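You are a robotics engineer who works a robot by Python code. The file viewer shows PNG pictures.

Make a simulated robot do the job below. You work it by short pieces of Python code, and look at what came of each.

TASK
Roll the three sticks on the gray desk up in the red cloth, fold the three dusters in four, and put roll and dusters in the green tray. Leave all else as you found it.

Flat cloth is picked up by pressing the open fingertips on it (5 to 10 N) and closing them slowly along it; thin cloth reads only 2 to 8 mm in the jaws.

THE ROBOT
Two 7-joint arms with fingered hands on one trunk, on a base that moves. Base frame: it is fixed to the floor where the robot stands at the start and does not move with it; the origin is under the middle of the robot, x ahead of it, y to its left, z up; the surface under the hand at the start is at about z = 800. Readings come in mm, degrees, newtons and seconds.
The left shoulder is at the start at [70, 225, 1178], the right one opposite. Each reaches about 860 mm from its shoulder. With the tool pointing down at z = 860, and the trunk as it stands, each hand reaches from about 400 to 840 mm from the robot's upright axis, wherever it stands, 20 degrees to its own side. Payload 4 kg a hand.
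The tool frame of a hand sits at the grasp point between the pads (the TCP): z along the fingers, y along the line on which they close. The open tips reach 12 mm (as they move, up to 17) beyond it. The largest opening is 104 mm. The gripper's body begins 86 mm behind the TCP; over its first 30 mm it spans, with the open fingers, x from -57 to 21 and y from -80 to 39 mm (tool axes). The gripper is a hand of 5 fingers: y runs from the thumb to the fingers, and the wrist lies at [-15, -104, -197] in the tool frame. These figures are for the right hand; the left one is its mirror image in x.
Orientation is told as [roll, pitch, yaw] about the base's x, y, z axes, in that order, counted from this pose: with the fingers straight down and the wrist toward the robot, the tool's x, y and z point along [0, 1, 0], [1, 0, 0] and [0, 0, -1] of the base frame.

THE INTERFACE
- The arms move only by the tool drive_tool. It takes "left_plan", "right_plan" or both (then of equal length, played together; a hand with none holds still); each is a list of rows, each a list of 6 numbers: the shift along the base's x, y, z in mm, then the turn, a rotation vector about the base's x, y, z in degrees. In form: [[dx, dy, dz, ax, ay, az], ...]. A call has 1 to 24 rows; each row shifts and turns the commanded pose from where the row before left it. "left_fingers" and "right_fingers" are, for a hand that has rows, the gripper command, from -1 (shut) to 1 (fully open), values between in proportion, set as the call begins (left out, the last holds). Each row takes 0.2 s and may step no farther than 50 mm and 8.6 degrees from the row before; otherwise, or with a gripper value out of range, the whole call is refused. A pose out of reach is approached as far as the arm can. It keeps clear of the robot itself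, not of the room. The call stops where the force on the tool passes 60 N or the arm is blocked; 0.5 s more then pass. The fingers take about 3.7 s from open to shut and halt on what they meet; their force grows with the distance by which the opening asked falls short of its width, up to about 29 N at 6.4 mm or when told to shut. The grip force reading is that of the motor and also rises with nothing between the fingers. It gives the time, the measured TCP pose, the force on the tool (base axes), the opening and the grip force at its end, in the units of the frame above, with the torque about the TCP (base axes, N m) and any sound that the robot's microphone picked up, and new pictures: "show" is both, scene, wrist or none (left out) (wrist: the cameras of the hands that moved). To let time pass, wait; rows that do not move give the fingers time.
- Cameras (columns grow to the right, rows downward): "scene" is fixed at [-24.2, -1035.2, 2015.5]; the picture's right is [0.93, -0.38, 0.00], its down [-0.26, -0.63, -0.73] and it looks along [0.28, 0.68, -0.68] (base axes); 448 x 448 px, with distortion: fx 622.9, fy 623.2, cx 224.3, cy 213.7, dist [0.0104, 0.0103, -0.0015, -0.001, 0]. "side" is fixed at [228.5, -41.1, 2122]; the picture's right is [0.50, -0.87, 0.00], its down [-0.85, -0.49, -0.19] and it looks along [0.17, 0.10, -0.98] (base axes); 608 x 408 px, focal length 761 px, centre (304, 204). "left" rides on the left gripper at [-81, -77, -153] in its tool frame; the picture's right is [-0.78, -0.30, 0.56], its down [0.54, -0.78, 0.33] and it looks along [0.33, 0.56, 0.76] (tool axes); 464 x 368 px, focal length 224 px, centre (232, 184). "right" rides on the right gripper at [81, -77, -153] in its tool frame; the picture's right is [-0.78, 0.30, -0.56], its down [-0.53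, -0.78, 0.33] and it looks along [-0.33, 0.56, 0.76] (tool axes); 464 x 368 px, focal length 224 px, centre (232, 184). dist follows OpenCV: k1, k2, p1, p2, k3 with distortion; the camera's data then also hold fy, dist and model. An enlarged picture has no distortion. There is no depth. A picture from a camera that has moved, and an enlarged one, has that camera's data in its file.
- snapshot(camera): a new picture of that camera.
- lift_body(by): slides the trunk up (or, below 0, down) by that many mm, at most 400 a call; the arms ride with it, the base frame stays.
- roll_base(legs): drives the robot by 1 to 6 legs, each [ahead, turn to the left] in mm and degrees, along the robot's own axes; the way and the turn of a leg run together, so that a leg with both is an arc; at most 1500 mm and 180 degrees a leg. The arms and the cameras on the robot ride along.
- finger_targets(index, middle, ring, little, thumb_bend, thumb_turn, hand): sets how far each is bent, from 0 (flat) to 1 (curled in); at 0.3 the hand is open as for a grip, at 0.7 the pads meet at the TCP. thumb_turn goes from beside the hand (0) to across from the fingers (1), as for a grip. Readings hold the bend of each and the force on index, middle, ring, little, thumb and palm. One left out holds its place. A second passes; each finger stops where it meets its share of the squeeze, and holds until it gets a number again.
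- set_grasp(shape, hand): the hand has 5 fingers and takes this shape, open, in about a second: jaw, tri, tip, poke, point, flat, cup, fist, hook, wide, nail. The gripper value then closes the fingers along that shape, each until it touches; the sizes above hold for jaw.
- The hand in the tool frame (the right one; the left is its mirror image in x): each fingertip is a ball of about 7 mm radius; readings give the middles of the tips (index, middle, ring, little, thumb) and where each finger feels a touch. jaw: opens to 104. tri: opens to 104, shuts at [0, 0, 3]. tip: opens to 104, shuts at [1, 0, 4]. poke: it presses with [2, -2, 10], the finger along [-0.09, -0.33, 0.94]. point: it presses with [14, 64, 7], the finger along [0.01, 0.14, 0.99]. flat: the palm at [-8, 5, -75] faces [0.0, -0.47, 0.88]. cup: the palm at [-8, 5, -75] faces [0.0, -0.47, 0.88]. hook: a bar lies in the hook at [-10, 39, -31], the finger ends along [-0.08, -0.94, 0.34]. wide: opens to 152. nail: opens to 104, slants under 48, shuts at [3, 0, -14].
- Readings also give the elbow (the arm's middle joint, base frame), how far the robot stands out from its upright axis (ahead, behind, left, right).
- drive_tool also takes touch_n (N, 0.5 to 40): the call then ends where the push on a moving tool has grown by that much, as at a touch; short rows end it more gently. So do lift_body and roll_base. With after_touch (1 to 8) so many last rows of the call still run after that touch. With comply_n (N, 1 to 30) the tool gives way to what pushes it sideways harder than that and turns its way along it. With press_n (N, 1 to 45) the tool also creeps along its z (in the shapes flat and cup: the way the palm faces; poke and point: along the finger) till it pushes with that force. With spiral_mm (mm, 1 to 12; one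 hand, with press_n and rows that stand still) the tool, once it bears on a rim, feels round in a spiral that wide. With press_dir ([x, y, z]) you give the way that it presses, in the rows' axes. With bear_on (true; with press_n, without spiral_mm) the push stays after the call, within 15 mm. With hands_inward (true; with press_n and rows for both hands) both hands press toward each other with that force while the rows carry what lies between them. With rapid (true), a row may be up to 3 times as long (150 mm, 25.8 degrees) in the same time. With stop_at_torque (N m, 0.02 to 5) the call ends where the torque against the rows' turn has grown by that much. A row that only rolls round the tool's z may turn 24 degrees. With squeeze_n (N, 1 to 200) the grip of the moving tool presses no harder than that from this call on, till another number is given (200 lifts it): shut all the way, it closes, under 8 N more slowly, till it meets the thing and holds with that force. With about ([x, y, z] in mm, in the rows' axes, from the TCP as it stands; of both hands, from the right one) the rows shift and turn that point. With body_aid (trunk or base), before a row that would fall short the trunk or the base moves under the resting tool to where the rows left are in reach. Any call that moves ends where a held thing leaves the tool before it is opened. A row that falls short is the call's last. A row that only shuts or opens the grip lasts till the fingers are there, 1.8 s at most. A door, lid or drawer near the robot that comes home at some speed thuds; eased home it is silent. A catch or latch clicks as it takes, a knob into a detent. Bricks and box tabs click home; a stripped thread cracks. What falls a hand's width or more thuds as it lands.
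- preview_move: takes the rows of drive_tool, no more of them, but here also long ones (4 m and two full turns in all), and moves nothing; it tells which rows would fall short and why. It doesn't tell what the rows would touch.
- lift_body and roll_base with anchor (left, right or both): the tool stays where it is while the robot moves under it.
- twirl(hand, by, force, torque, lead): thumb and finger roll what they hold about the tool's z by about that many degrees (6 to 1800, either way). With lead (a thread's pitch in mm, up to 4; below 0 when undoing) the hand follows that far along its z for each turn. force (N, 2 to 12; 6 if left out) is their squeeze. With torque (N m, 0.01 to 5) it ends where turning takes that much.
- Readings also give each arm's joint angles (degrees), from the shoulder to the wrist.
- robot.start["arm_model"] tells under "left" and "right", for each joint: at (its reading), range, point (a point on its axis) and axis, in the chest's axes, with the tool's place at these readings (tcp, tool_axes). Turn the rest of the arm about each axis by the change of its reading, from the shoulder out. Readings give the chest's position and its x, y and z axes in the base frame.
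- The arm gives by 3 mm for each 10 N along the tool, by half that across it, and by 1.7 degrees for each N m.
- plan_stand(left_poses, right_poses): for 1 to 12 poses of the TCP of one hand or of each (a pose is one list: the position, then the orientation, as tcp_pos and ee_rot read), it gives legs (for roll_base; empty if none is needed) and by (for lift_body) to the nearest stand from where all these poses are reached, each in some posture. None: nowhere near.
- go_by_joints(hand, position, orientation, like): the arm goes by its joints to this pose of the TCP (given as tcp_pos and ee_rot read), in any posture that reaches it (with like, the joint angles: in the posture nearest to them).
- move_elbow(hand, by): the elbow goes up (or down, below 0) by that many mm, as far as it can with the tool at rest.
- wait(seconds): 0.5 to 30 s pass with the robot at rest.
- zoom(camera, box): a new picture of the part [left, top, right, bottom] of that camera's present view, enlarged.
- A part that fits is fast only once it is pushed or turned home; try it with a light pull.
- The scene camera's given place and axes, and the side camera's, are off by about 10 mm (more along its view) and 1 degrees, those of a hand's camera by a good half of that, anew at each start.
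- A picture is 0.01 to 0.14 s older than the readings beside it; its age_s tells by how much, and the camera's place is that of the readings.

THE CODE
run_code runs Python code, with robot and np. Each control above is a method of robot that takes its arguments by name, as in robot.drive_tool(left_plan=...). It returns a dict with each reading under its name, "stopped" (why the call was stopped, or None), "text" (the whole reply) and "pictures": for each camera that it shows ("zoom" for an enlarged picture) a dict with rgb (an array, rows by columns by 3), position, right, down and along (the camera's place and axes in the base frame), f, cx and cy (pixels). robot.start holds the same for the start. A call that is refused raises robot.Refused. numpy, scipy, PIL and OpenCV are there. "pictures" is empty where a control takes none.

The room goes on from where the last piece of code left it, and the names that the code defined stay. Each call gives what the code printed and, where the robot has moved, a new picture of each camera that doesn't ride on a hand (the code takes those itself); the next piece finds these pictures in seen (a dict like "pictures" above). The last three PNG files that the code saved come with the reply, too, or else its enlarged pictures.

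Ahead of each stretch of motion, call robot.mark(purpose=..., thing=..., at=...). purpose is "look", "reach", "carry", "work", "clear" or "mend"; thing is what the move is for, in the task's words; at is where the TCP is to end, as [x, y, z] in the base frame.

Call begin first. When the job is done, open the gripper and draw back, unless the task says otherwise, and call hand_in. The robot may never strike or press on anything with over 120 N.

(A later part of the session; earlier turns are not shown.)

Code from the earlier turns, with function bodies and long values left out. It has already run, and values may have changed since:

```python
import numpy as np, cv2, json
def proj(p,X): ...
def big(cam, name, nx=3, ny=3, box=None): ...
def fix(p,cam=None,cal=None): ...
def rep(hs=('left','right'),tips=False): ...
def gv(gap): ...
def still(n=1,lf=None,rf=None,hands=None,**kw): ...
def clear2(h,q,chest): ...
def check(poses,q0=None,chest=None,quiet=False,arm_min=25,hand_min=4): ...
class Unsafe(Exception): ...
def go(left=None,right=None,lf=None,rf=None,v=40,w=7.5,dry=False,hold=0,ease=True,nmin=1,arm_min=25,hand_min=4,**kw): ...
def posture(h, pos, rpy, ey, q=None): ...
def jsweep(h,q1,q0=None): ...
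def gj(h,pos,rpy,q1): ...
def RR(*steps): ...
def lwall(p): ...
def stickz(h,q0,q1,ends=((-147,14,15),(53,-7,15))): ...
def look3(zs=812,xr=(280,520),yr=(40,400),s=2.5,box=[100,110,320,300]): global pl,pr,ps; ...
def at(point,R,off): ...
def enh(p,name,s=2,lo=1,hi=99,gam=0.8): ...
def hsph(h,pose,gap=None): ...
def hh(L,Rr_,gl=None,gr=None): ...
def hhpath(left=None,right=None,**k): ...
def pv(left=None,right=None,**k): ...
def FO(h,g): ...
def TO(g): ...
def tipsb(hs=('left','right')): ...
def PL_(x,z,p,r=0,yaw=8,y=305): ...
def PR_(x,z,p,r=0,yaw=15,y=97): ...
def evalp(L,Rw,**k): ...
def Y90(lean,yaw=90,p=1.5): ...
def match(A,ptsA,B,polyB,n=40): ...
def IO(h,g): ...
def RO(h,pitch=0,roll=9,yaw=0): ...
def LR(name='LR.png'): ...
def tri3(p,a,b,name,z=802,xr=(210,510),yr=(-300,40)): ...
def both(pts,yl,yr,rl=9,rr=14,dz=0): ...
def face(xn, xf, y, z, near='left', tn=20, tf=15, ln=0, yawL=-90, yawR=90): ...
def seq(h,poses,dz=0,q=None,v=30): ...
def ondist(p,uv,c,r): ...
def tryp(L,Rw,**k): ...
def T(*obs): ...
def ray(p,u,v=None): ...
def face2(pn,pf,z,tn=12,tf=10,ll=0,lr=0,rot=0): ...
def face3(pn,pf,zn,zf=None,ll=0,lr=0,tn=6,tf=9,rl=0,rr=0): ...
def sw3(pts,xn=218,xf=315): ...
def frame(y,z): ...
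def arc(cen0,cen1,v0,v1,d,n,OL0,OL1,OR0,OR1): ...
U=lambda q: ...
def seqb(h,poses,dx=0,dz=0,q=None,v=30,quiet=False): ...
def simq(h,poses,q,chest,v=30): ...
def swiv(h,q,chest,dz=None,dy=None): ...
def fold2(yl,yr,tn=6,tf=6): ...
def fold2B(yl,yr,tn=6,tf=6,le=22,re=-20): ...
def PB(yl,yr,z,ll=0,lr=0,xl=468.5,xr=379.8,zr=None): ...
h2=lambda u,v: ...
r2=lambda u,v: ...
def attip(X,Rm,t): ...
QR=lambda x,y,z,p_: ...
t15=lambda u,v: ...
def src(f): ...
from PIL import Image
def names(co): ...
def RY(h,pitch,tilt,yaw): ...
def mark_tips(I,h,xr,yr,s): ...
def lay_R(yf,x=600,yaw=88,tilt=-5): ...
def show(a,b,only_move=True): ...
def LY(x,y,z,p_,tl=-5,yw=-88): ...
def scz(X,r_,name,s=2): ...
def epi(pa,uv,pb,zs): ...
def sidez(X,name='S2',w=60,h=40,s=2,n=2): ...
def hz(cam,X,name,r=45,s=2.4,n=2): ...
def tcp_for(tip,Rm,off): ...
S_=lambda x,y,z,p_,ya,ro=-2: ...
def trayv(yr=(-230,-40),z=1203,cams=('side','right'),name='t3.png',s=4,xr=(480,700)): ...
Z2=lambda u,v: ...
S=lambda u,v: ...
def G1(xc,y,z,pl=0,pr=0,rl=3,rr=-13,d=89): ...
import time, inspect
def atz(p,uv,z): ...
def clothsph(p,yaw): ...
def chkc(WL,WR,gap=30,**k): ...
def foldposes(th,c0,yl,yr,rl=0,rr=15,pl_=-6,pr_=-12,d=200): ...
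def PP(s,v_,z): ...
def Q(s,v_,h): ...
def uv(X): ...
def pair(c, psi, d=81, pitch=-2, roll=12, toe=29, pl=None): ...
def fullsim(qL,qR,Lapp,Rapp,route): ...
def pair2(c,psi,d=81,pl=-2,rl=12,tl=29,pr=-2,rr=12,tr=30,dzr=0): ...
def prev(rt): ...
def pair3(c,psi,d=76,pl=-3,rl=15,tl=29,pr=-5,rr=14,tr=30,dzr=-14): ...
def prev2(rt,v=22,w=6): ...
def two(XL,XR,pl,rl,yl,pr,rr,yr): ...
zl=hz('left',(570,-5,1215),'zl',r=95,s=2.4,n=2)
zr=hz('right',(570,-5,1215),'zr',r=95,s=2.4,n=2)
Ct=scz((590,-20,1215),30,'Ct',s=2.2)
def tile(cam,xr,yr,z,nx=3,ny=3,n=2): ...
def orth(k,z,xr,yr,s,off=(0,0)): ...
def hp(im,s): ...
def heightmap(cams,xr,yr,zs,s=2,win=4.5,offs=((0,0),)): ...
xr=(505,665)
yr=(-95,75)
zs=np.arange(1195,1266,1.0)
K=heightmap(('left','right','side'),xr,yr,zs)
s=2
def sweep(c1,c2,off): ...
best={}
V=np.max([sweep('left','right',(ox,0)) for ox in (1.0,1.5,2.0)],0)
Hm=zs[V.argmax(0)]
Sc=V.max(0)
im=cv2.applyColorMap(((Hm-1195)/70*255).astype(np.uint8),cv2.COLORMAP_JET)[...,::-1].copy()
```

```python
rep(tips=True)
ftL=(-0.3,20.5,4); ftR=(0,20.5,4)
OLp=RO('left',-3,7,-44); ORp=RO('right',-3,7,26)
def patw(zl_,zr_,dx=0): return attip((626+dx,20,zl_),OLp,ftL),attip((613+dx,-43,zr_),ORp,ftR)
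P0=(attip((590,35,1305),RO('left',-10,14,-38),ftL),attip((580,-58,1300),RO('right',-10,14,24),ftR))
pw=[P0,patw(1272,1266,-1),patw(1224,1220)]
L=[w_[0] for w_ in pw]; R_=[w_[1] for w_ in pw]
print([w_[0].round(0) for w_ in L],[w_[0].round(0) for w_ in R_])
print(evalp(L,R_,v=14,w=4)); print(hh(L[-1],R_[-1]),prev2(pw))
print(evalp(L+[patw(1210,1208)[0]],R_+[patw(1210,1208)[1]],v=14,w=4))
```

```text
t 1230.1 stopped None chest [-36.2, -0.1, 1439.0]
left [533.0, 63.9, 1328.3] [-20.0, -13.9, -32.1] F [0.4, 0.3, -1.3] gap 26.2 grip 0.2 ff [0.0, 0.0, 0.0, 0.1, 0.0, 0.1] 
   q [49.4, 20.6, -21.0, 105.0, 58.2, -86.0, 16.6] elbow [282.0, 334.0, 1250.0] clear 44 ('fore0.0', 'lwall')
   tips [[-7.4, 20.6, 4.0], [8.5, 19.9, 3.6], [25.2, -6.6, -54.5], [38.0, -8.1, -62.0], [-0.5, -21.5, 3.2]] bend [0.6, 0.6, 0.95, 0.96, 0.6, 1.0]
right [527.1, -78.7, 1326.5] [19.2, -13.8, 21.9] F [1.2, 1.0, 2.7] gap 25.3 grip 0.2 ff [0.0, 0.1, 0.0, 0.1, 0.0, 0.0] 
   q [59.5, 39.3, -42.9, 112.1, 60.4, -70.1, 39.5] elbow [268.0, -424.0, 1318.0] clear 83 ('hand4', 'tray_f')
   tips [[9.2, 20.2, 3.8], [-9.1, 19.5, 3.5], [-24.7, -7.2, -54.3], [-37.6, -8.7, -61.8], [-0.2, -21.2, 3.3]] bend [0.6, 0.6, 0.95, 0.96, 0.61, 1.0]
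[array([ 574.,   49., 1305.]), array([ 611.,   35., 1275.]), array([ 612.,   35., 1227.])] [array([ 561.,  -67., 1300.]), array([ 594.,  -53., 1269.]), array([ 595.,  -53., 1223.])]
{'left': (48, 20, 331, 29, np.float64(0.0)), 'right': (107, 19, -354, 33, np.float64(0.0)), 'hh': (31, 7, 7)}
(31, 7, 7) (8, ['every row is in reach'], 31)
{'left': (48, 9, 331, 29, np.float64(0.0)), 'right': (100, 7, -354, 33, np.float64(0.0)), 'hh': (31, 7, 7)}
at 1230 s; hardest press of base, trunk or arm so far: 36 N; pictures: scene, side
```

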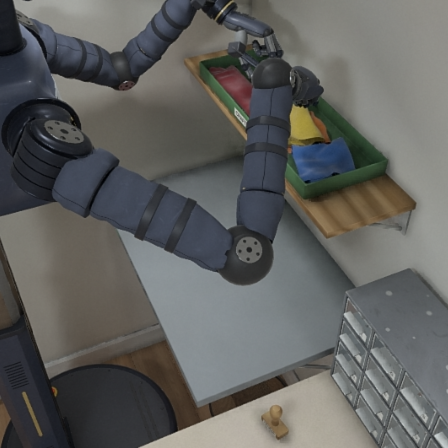

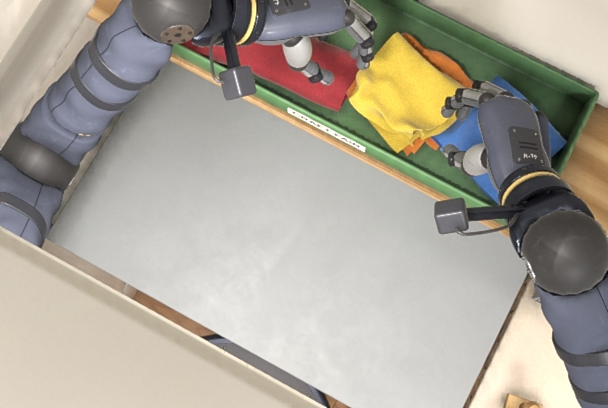

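```python
robot.mark(purpose='work',thing='yellow duster (press the fold flat)',at=[603,-9,1215])
r=go(L,R_,v=12,w=4)
a_,b_=patw(1214,1212)
r=go([a_],[b_],v=4,w=4,hand_min=0)
r=still(6,hands=['left','right'],press_n=7,press_dir=[0,0,-1])
rep()
zl=hz('left',(590,-10,1215),'zl',r=120,s=2.2,n=1)
zr=hz('right',(590,-10,1215),'zr',r=120,s=2.2,n=1)
```

```text
{'left_mean force': [0.16, -0.17, 3.66], 'right_mean force': [0.81, 0.57, 6.41], 'hardest press of base, trunk or arm so far': '36 N', 'stops so far': 2}
t 1236.8 stopped None chest [-37.5, -0.1, 1439.0]
left [611.8, 34.5, 1211.8] [-6.9, -3.4, -44.4] F [-0.1, -0.5, 5.0] gap 26.8 grip 0.0 ff [0.0, 0.0, 0.1, 0.0, 0.0, 0.0] 
   q [56.2, 12.7, -34.9, 75.3, 53.5, -78.1, -7.5] elbow [312.0, 286.0, 1272.0] clear 8 ('hand1', 'floor')
right [593.6, -52.3, 1215.1] [7.1, -3.0, 25.6] F [0.9, 0.6, 6.5] gap 18.9 grip 0.7 ff [0.0, 0.0, 0.0, 0.1, 0.0, 0.0] 
   q [62.5, 26.0, -55.4, 89.1, 52.2, -70.4, 27.5] elbow [308.0, -355.0, 1309.0] clear 10 ('hand1', 'floor')
at 1237 s; hardest press of base, trunk or arm so far: 36 N; pictures: scene, side, zl_e.png, zr_e.png
```

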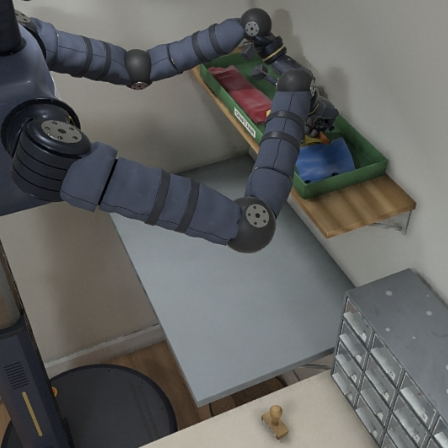

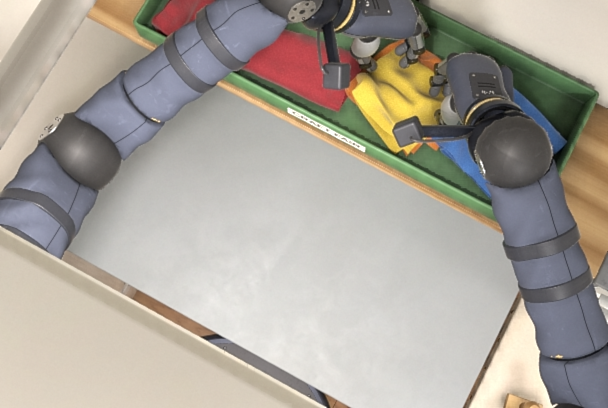

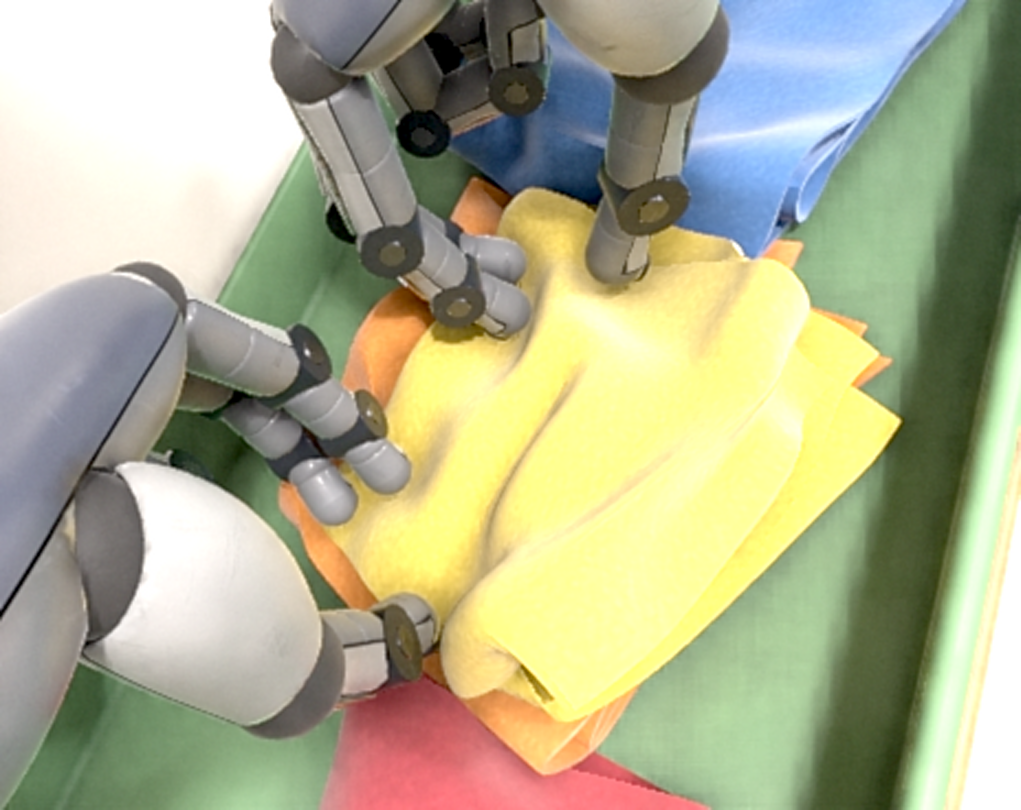

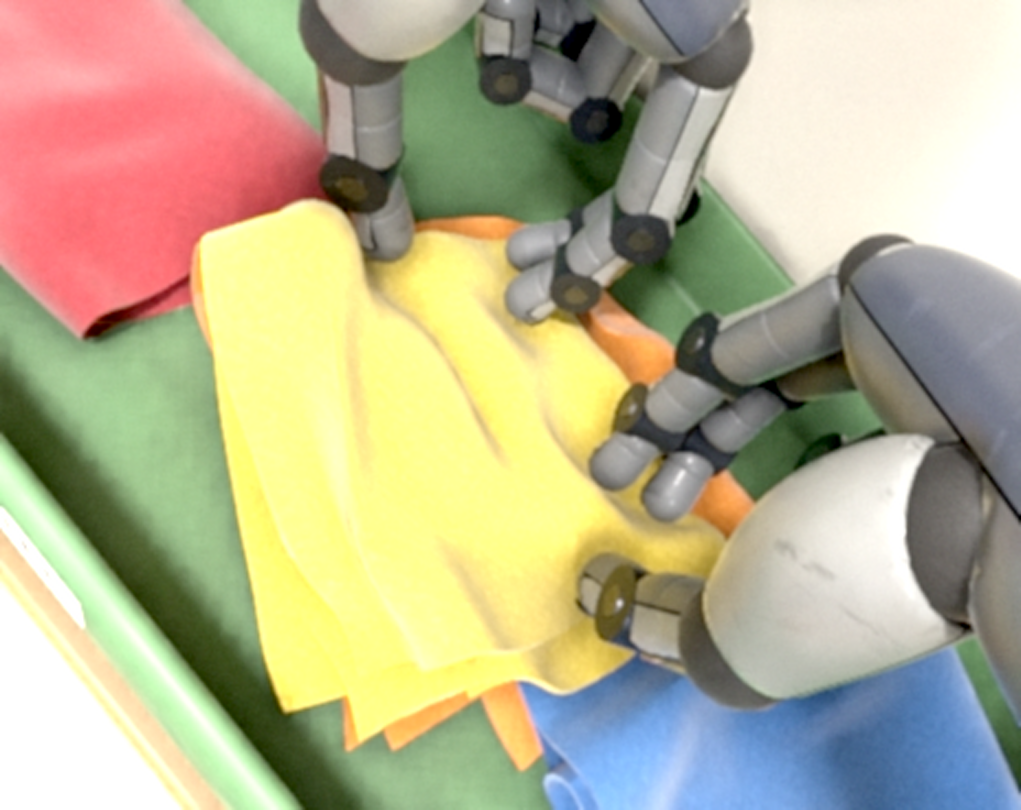

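```python
robot.mark(purpose='clear',thing='yellow duster (pressed flat)',at=[520,-10,1330])
upw=[patw(1232,1232),patw(1268,1266,-2),P0,(attip((540,45,1330),RO('left',-15,19,-31),ftL),attip((535,-78,1328),RO('right',-15,19,22),ftR))]
L=[w_[0] for w_ in upw]; R_=[w_[1] for w_ in upw]
print(evalp(L,R_,v=14,w=4))
r=go(L,R_,v=13,w=4,hand_min=0)
time.sleep(2.5)
rep()
def hmap(xr=(505,665),yr=(-95,75),offs=(0.5,1.0,1.5,2.0)):
    global K
    K=heightmap(('left','right'),xr,yr,zs)
    V=np.max([sweep('left','right',(ox,0)) for ox in offs],0); Hm=zs[V.argmax(0)]; Sc=V.max(0)
    print('     y:',' '.join('%4d'%y for y in range(60,-90,-10)))
    for x in range(650,510,-10):
        print('x',x,' ',' '.join(('%4d'%(Hm[int((xr[1]-x)*2),int((yr[1]-y)*2)]-1200)) if Sc[int((xr[1]-x)*2),int((yr[1]-y)*2)]>0.26 else '   .' for y in range(60,-90,-10)))
s=2; hmap()
zl=hz('left',(575,-10,1215),'zl',r=80,s=2.4,n=2)
zr=hz('right',(575,-10,1215),'zr',r=80,s=2.4,n=2)
o=trayv(yr=(-130,110),z=1215,cams=('side',),xr=(480,700))
```

```text
{'left': (44, 15, 334, 29, np.float64(0.0)), 'right': (106, 17, -353, 29, np.float64(0.0)), 'hh': (31, 7, 7)}
STOPPED stopped in row 4 (right hand): the held thing left the tool; the commanded pose is now the measured one
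t 1238.2 stopped stopped in row 4 (right hand): the held thing left the tool; the commanded pose is now the measured one chest [-36.3, 0.1, 1438.9]
left [611.7, 35.3, 1251.7] [-7.1, -2.8, -43.8] F [-0.4, 1.1, -1.4] gap 25.6 grip 0.2 ff [0.0, 0.0, 0.1, 0.1, 0.0, 0.1] 
   q [60.1, 12.4, -34.1, 75.9, 54.2, -82.6, -4.7] elbow [324.0, 284.0, 1292.0] clear 20 ('hand8', 'bwall')
right [594.3, -52.1, 1252.4] [7.1, -2.8, 26.1] F [-0.5, 0.5, 1.3] gap 23.2 grip 0.0 ff [0.0, 0.0, 0.0, 0.0, 0.0, 0.0] 
   q [66.1, 25.5, -53.8, 89.2, 54.9, -74.4, 27.1] elbow [317.0, -353.0, 1326.0] clear 45 ('hand8', 'bwall')
     y:   60   50   40   30   20   10    0  -10  -20  -30  -40  -50  -60  -70  -80
x 650      .   13    .   24    .    .    .    2   17    .    .    .    .    .    .
x 640      .    .    9   58   61    .    .   10    9    .    .   -2    .    .    .
x 630      .   38   18   53   21   -5   23   23   22    .   42   65   23    4    .
x 620      .   30    .   21   22   22   24   23   22   20   18   62   18   16    .
x 610      .    .    .   20   21   23   24   23   21   19   18   18   32   28    .
x 600     16   15   17   17   18   22   23   22   20   19   19   18   41   -5    .
x 590      .   15   17   17   17   19    0   21   21   21   19   18   19    .    .
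x 580      .    .   19   18   25   25   19   19   20   20   16   11   10    .    5
x 570     29   29   34   29   27   27   27   26   21   18   14   12   11    6    4
x 560     10   29    .   37   29   27   26   25   23   19   15   14   62    6   13
x 550      .   42   41   38   37   27   26   24   23   20   19   18    .    7   -2
x 540      .   33   36    .   -2   47   39    .   26   27   28   14    .   -3   -1
x 530      .    .   36   40    6    8    6   36    4    4    3    1    .    .   -5
x 520     -4   -5   -5   -5   -5   -5   10    8    8   -2   -2    0   -5   -5   65
at 1238 s; hardest press of base, trunk or arm so far: 36 N; pictures: scene, side, zl_e.png, zr_e.png, t3.png
```

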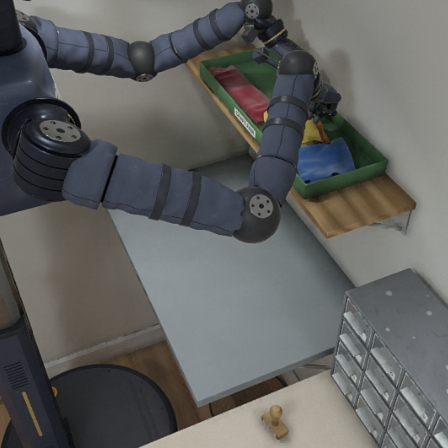

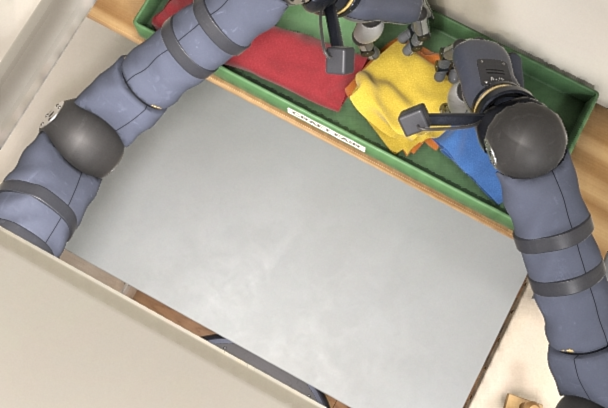

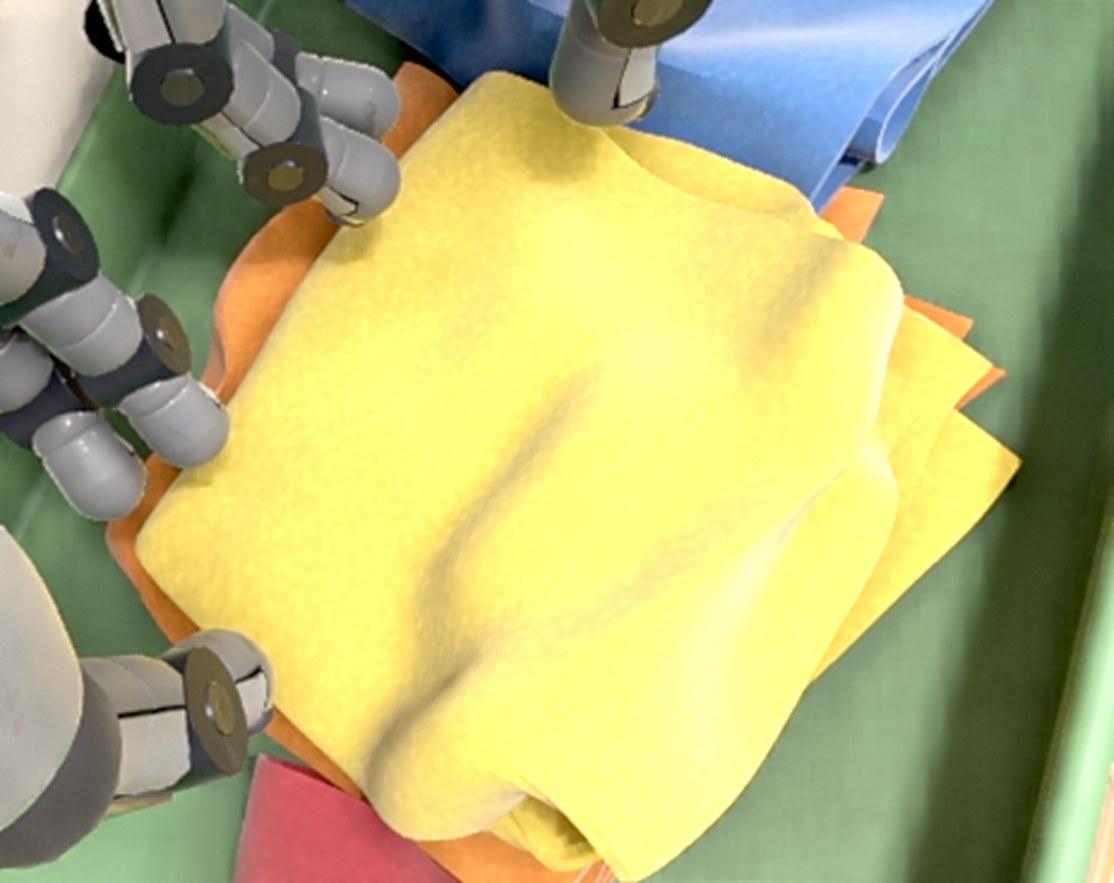

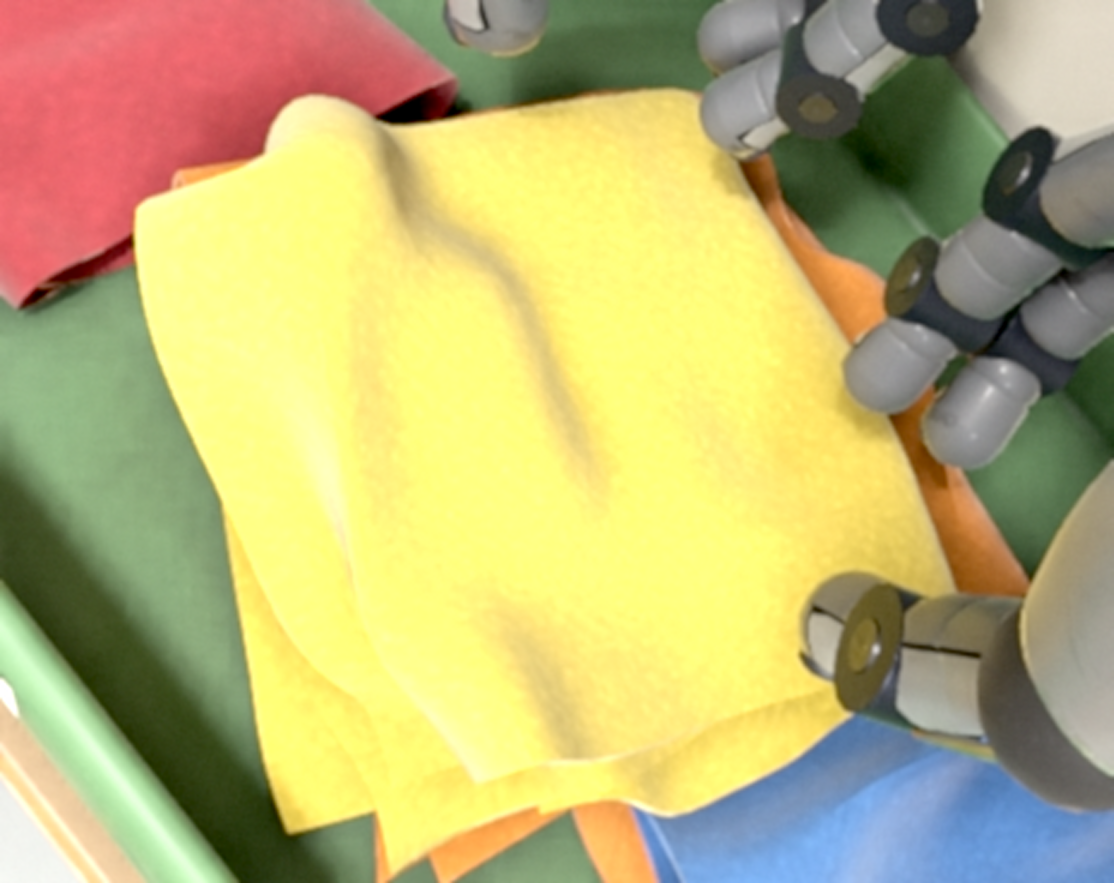

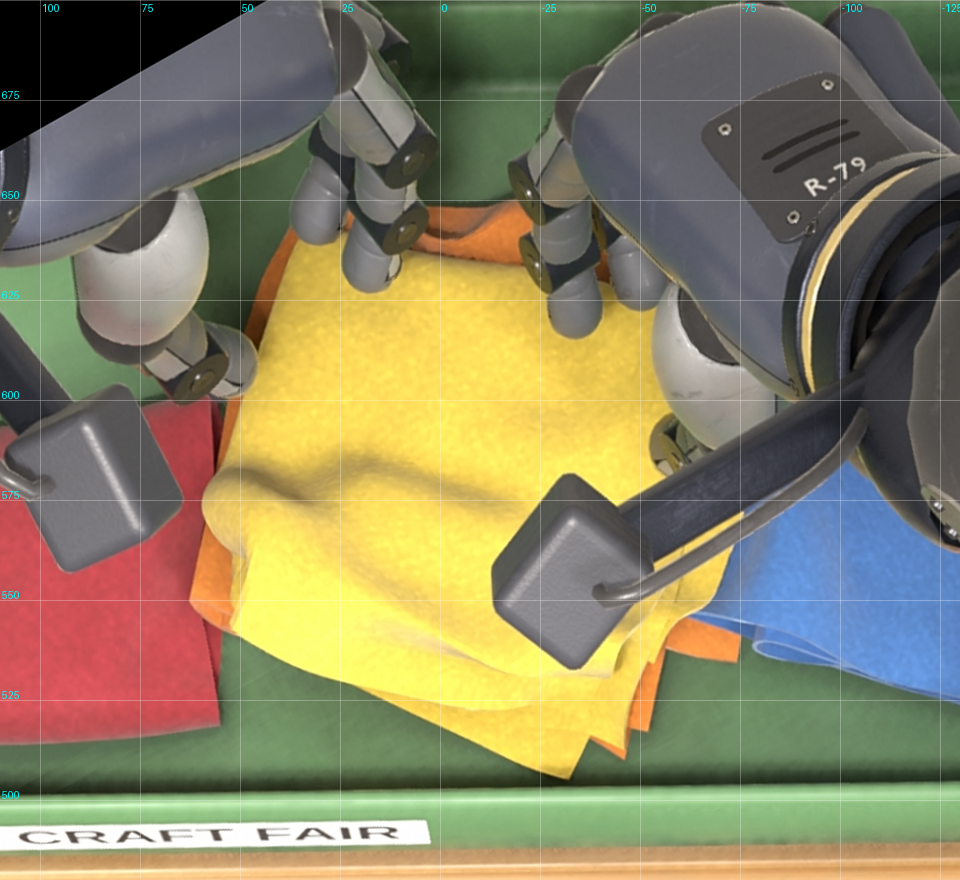

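```python
rep()
print(upw)
```

```text
t 1238.2 stopped stopped in row 4 (right hand): the held thing left the tool; the commanded pose is now the measured one chest [-36.3, 0.1, 1438.9]
left [611.7, 35.3, 1251.7] [-7.1, -2.8, -43.8] F [-0.4, 1.1, -1.4] gap 25.6 grip 0.2 ff [0.0, 0.0, 0.1, 0.1, 0.0, 0.1] 
   q [60.1, 12.4, -34.1, 75.9, 54.2, -82.6, -4.7] elbow [324.0, 284.0, 1292.0] clear 20 ('hand8', 'bwall')
right [594.3, -52.1, 1252.4] [7.1, -2.8, 26.1] F [-0.5, 0.5, 1.3] gap 23.2 grip 0.0 ff [0.0, 0.0, 0.0, 0.0, 0.0, 0.0] 
   q [66.1, 25.5, -53.8, 89.2, 54.9, -74.4, 27.1] elbow [317.0, -353.0, 1326.0] clear 45 ('hand8', 'bwall')
[((array([ 611.7,   34.9, 1234.9]), array([[ 0.7,  0.7, -0. ],
       [ 0.7, -0.7, -0.1],
       [-0.1,  0.1, -1. ]])), (array([ 594.6,  -52.5, 1234.9]), array([[-0.4,  0.9, -0. ],
       [ 0.9,  0.4,  0.1],
       [ 0.1,  0.1, -1. ]]))), ((array([ 609.7,   34.9, 1270.9]), array([[ 0.7,  0.7, -0. ],
       [ 0.7, -0.7, -0.1],
       [-0.1,  0.1, -1. ]])), (array([ 592.6,  -52.5, 1268.9]), array([[-0.4,  0.9, -0. ],
       [ 0.9,  0.4,  0.1],
       [ 0.1,  0.1, -1. ]]))), ((array([ 574.3,   48.8, 1305.2]), array([[ 0.6,  0.8, -0. ],
       [ 0.7, -0.6, -0.3],
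       [-0.2,  0.2, -1. ]])), (array([ 561.3,  -67.4, 1300.3]), array([[-0.4,  0.9,  0.1],
       [ 0.9,  0.4,  0.3],
       [ 0.2,  0.2, -1. ]]))), ((array([ 523. ,   57. , 1328.3]), array([[ 0.6,  0.8,  0. ],
       [ 0.8, -0.5, -0.4],
       [-0.3,  0.3, -0.9]])), (array([ 516.2,  -87. , 1326.3]), array([[-0.4,  0.9,  0.1],
       [ 0.8,  0.4,  0.4],
       [ 0.3,  0.3, -0.9]])))]
at 1238 s; hardest press of base, trunk or arm so far: 36 N; pictures: none, as the robot has not moved
```

```python
LR()
sidez
```

```text
at 1238 s; hardest press of base, trunk or arm so far: 36 N; pictures: LR.png
```

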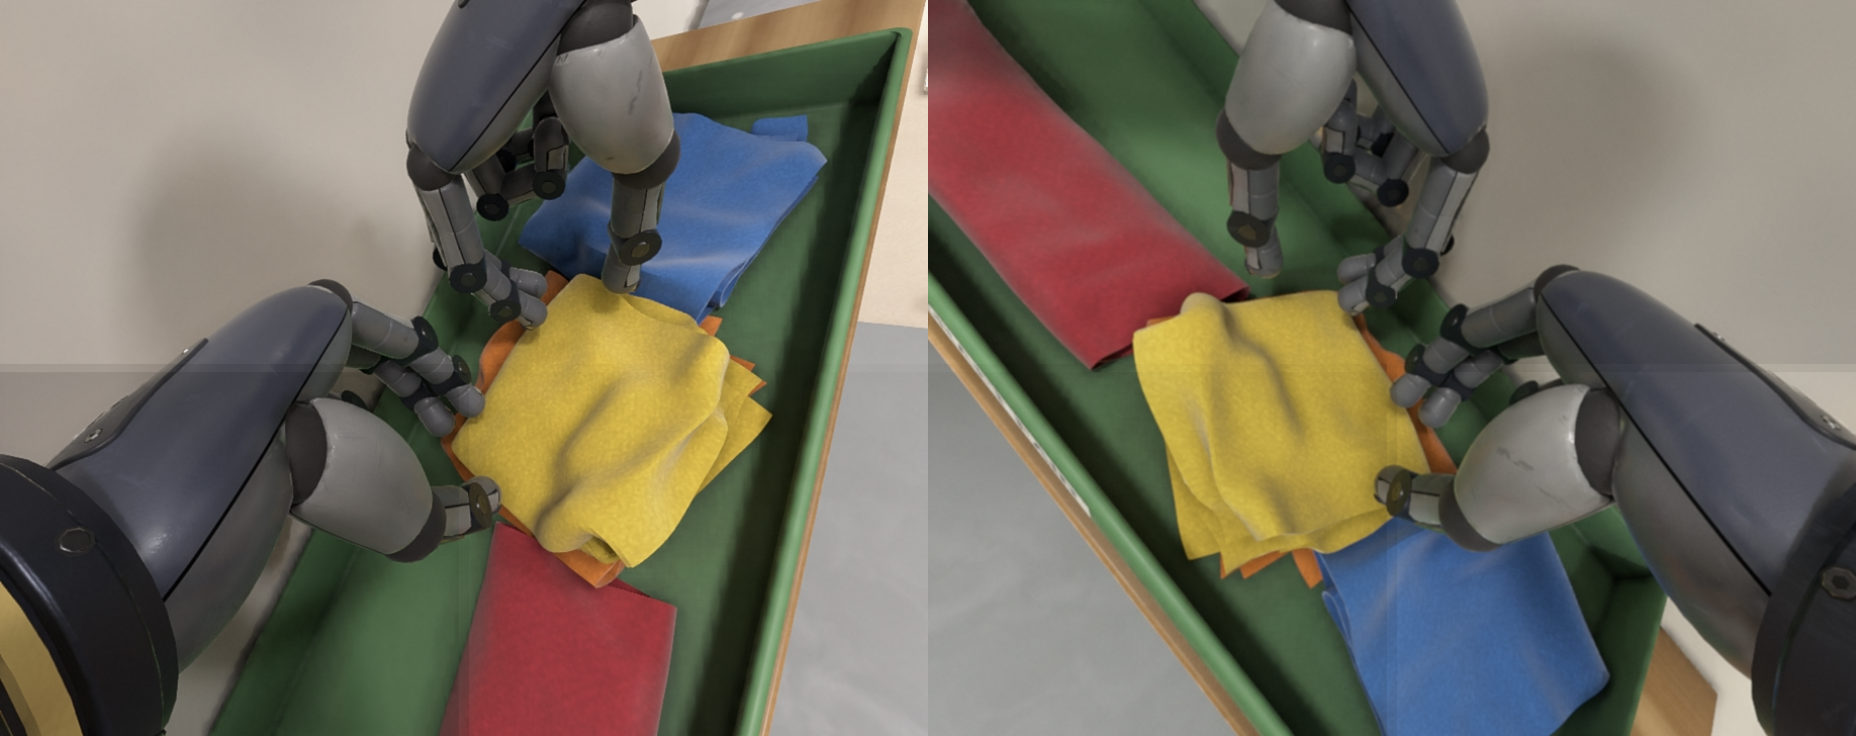

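```python
hmap()
print(ftL,ftR); rep(tips=True)
p=sidez((570,0,1215),w=70,h=60,s=2)
```

```text
y:   60   50   40   30   20   10    0  -10  -20  -30  -40  -50  -60  -70  -80
x 650      .   14    .   25    .    .    .    2   17    .    .    .    .    .    .
x 640      .    .    9   58   61    .    .   10    9    .    .   -2    .    .    .
x 630      .   39   18   53   21    .   23   23   22    .   42   65   23    4    .
x 620      .   29    .   21   22   22   24   23   22   20   18   62   18   16    .
x 610      .    .    .   20   22   23   24   22   21   19   18   18   32   28    .
x 600     16   15   17   18   18   22   23   22   20   19   19   18   41   -5    .
x 590      .   15   17   17   17    2    0   21   21   20   19   18   19    .    .
x 580      .    .   20   18   25   25   19   19   20   20   17   11   10    .    5
x 570     29   29   34   26   27   27   27   26   21   18   14   12   10    6    4
x 560     10   29    .   37   29   27   26   25   23   19   15   14   62    6   13
x 550      .   42   41   38   37   27   26   24   23   20   19   18    .    7   -2
x 540      .   33   36   -5   51   46   39    .   26   27   28   15    .   -3   -1
x 530      .    .   37   40    4    8    6    .    .    5    .    1    .   -5   -5
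x 520     -4   -5   -5   -5   -5   -5   11    8    8   -2   -2    0   -5   -5   65
(-0.3, 20.5, 4) (0, 20.5, 4)
t 1238.2 stopped stopped in row 4 (right hand): the held thing left the tool; the commanded pose is now the measured one chest [-36.3, 0.1, 1438.9]
left [611.7, 35.3, 1251.7] [-7.1, -2.8, -43.8] F [-0.4, 1.1, -1.4] gap 25.6 grip 0.2 ff [0.0, 0.0, 0.1, 0.1, 0.0, 0.1] 
   q [60.1, 12.4, -34.1, 75.9, 54.2, -82.6, -4.7] elbow [324.0, 284.0, 1292.0] clear 20 ('hand8', 'bwall')
   tips [[-9.7, 20.1, 4.4], [9.0, 20.3, 3.6], [25.2, -6.6, -54.5], [38.0, -8.1, -62.0], [-0.5, -21.5, 3.2]] bend [0.6, 0.6, 0.95, 0.96, 0.6, 1.0]
right [594.3, -52.1, 1252.4] [7.1, -2.8, 26.1] F [-0.5, 0.5, 1.3] gap 23.2 grip 0.0 ff [0.0, 0.0, 0.0, 0.0, 0.0, 0.0] 
   q [66.1, 25.5, -53.8, 89.2, 54.9, -74.4, 27.1] elbow [317.0, -353.0, 1326.0] clear 45 ('hand8', 'bwall')
   tips [[8.8, 20.0, 3.8], [-8.8, 20.2, 3.9], [-24.8, -7.7, -54.8], [-36.3, -8.2, -62.4], [0.2, -19.1, 3.7]] bend [0.6, 0.6, 0.95, 0.96, 0.61, 1.0]
at 1238 s; hardest press of base, trunk or arm so far: 36 N; pictures: S2_e.png
```

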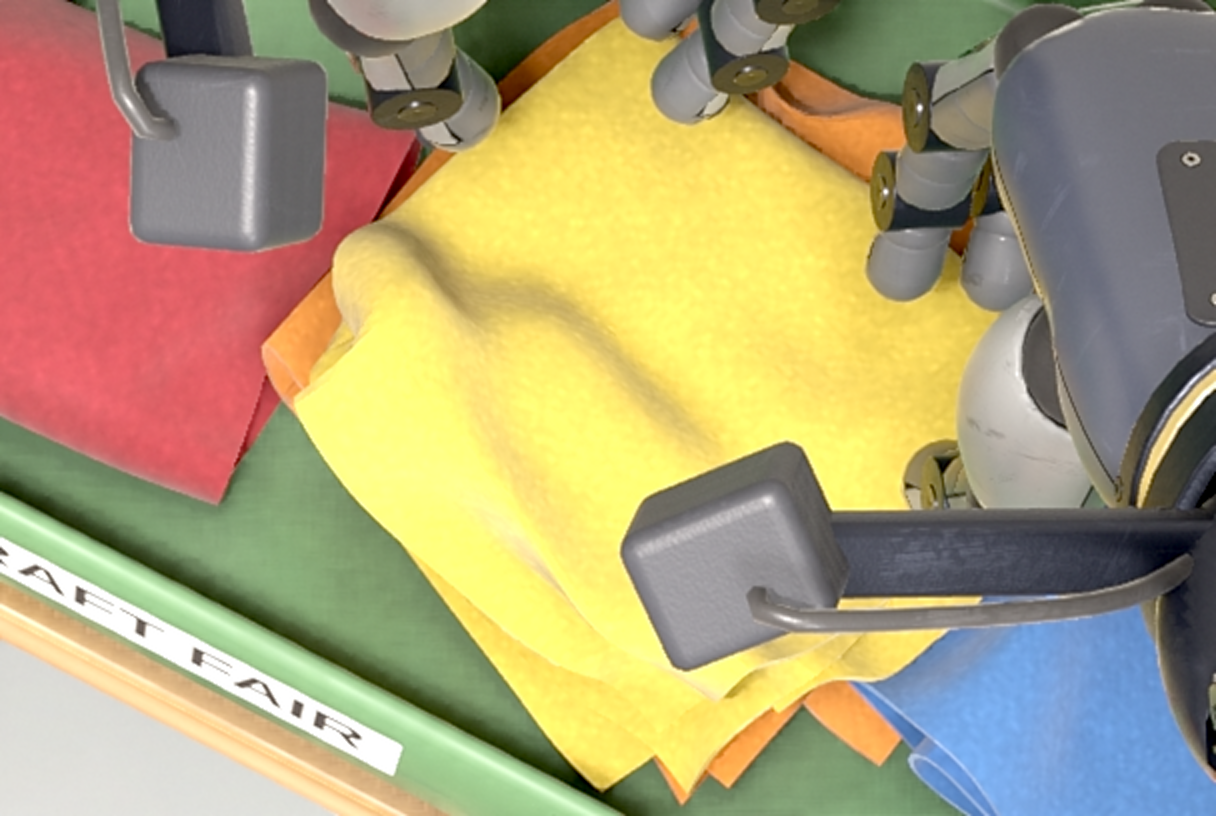

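```python
RL=RO('left',-3,7,-42)
Lw=[(np.array([592,37,1268.]),OLp),(np.array([560,39,1270.]),RL),(np.array([551,39,1256.]),RL)]
Rw=[(np.array([590,-56,1272.]),ORp),(np.array([556,-85,1305.]),RO('right',-10,14,22)),(np.array([500,-130,1335.]),RO('right',-18,18,18))]
print(evalp(Lw,Rw,v=25))
print(tryp(Lw,Rw,v=25))
Ld=Lw+[(np.array([551,39,1208.]),RL)]
print(evalp(Ld,None,v=25))
for fin in [(450,60,1370),(440,50,1380),(430,40,1360)]:
    for o in [(-15,19,-31),(-25,25,-30),(-25,25,-40)]:
        W=Lw+[(np.array([551,39,1270.]),RL),(np.array([520,50,1325.]),RO('left',-12,15,-35)),(np.array(fin,float),RO('left',*o))]
        print(fin,o,evalp(W,None,v=25))
```

```text
{'left': (69, 30, 310, 26, np.float64(0.0)), 'right': (129, 47, -354, 22, np.float64(0.0)), 'hh': (32, 7, 7)}
every row is in reach
{'left': (64, 4, 314, 27, np.float64(0.0))}
(450, 60, 1370) (-15, 19, -31) {'left': (36, 29, 342, 19, np.float64(0.0))}
(450, 60, 1370) (-25, 25, -30) {'left': (31, 29, 347, 17, np.float64(0.0))}
(450, 60, 1370) (-25, 25, -40) {'left': (32, 29, 346, 24, np.float64(0.0))}
(440, 50, 1380) (-15, 19, -31) {'left': (44, 30, 334, 17, np.float64(0.0))}
(440, 50, 1380) (-25, 25, -30) {'left': (37, 30, 341, 15, np.float64(0.0))}
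(440, 50, 1380) (-25, 25, -40) {'left': (38, 30, 340, 22, np.float64(0.0))}
(430, 40, 1360) (-15, 19, -31) {'left': (45, 30, 333, 17, np.float64(0.0))}
(430, 40, 1360) (-25, 25, -30) {'left': (39, 30, 339, 13, np.float64(0.0))}
(430, 40, 1360) (-25, 25, -40) {'left': (39, 30, 339, 19, np.float64(0.0))}
at 1238 s; hardest press of base, trunk or arm so far: 36 N; pictures: scene, side
```

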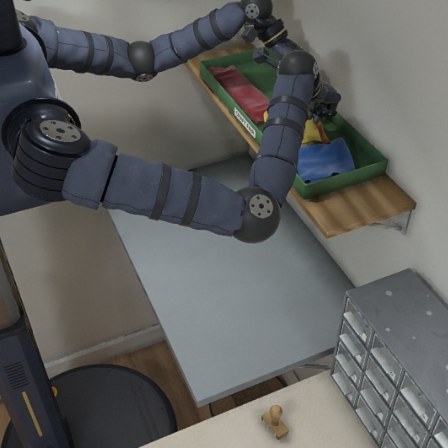

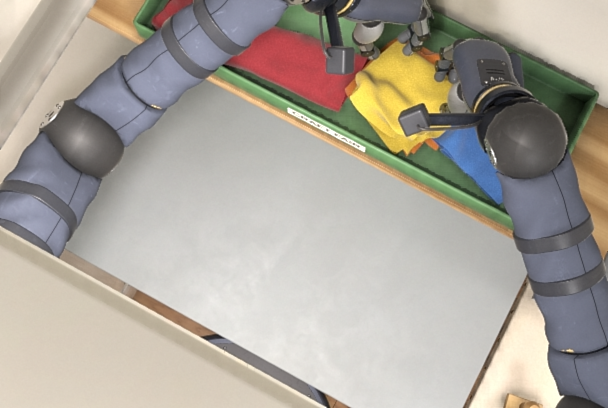

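```python
robot.mark(purpose='reach',thing='yellow duster',at=[551,39,1256])
r=go(Lw,Rw,lf=gv(13),rf=1,v=22)
rep(tips=True)
a,b=LR()
```

```text
t 1240.5 stopped None chest [-36.1, -0.2, 1439.0]
left [551.5, 38.7, 1255.7] [-6.9, -3.0, -42.3] F [-0.4, -0.6, 0.6] gap 13.3 grip 0.0 ff [0.0, 0.1, 0.1, 0.1, 0.1, 0.0] 
   q [53.8, 16.9, -33.6, 94.1, 52.7, -87.6, 5.5] elbow [301.0, 310.0, 1264.0] clear 38 ('hand4', 'tray_f')
   tips [[-9.7, 12.9, 4.0], [8.6, 13.7, 3.9], [24.9, -6.6, -56.0], [35.3, -7.9, -61.8], [0.1, -14.9, 2.8]] bend [0.65, 0.65, 0.95, 0.96, 0.65, 1.0]
right [500.4, -130.6, 1335.3] [17.7, -17.9, 18.0] F [1.0, 0.8, 3.1] gap 102.9 grip 0.0 ff [0.0, 0.0, 0.0, 0.1, 0.0, 0.1] 
   q [53.0, 49.0, -36.1, 122.2, 59.0, -68.6, 42.3] elbow [223.0, -467.0, 1316.0] clear 90 ('hand4', 'tray_f')
   tips [[8.5, 57.3, 3.4], [-9.1, 59.1, 4.2], [-24.8, -7.7, -54.8], [-36.3, -8.2, -62.4], [-0.9, -60.5, 2.2]] bend [0.31, 0.3, 0.95, 0.96, 0.3, 0.97]
at 1240 s; hardest press of base, trunk or arm so far: 36 N; pictures: scene, side, LR.png
```

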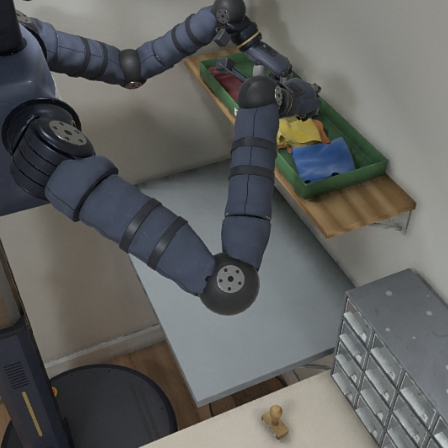

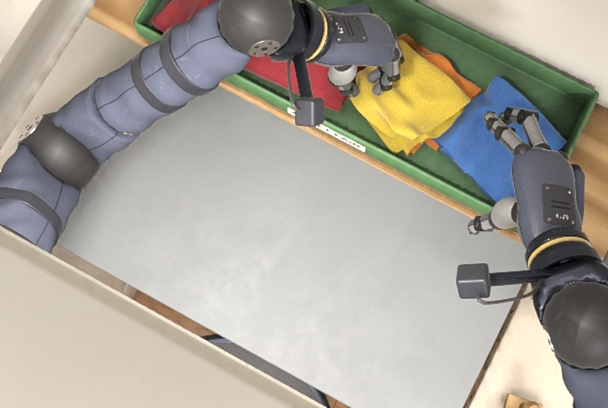

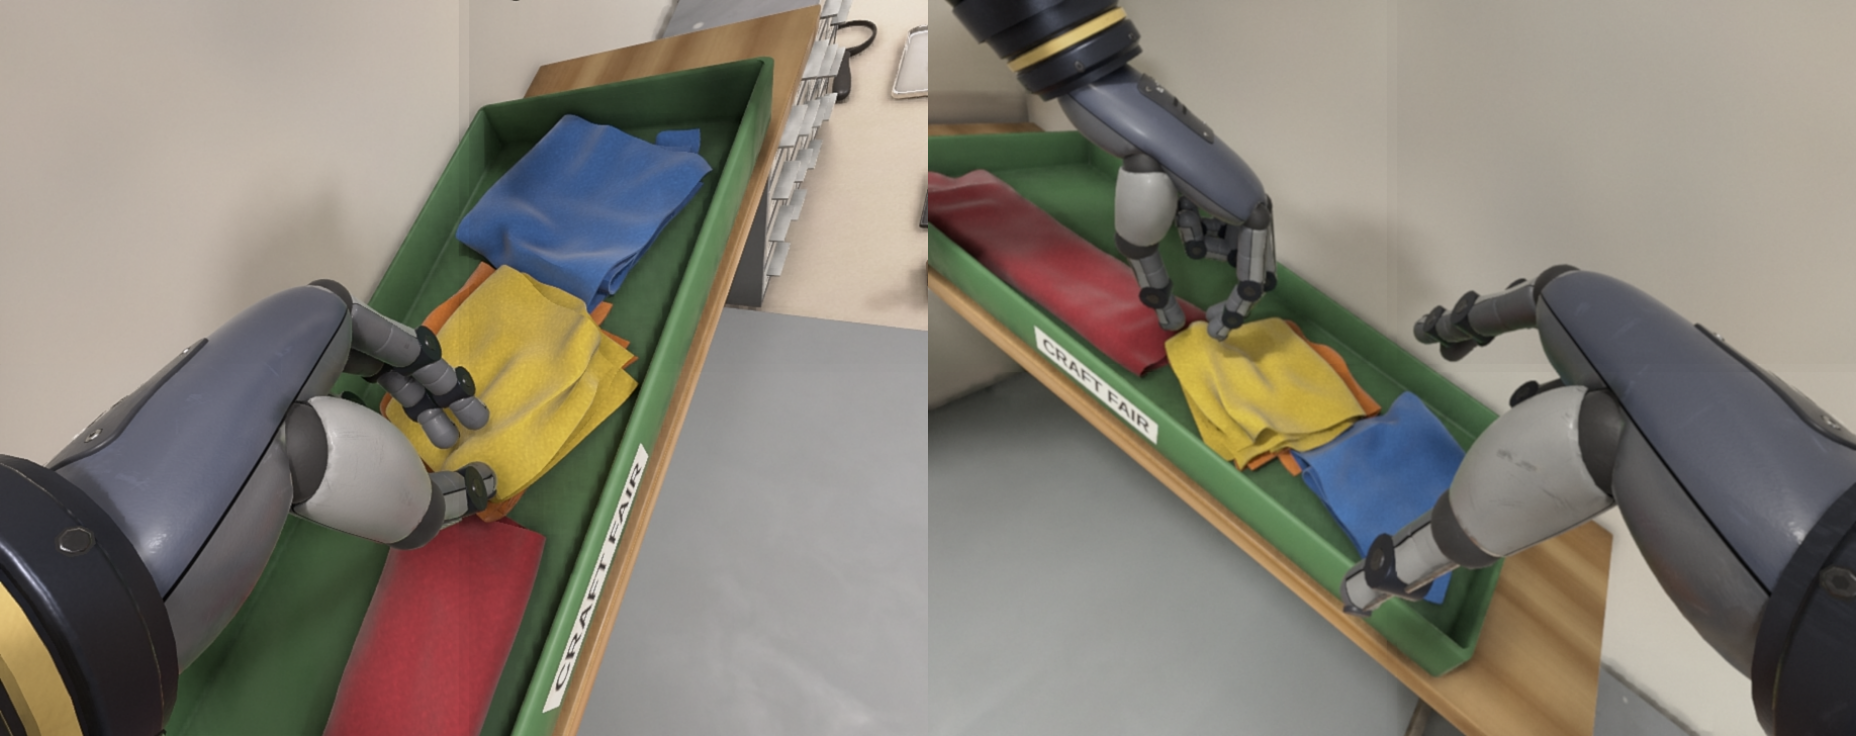

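```python
robot.mark(purpose='work',thing='yellow duster',at=[552,38,1213])
r=go([(np.array([552,38,1211.]),RL)],None,v=5,ease=False,touch_n=6,hand_min=2)
rep(('left',),tips=True)
a,b=LR()
```

```text
t 1242.6 stopped None chest [-36.7, -0.4, 1439.1]
left [552.1, 37.7, 1213.8] [-6.8, -3.3, -41.8] F [0.4, -0.3, 4.0] gap 13.7 grip 0.0 ff [0.0, 0.1, 0.0, 0.0, 0.1, 0.0] 
   q [49.1, 17.5, -34.8, 93.8, 50.3, -82.7, 4.0] elbow [285.0, 313.0, 1243.0] clear 10 ('hand1', 'floor')
   tips [[-9.7, 12.9, 4.0], [8.9, 14.5, 3.5], [24.9, -6.6, -56.0], [35.3, -7.9, -61.8], [0.1, -14.9, 2.8]] bend [0.65, 0.65, 0.95, 0.96, 0.65, 1.0]
at 1243 s; hardest press of base, trunk or arm so far: 36 N; pictures: scene, side, LR.png
```

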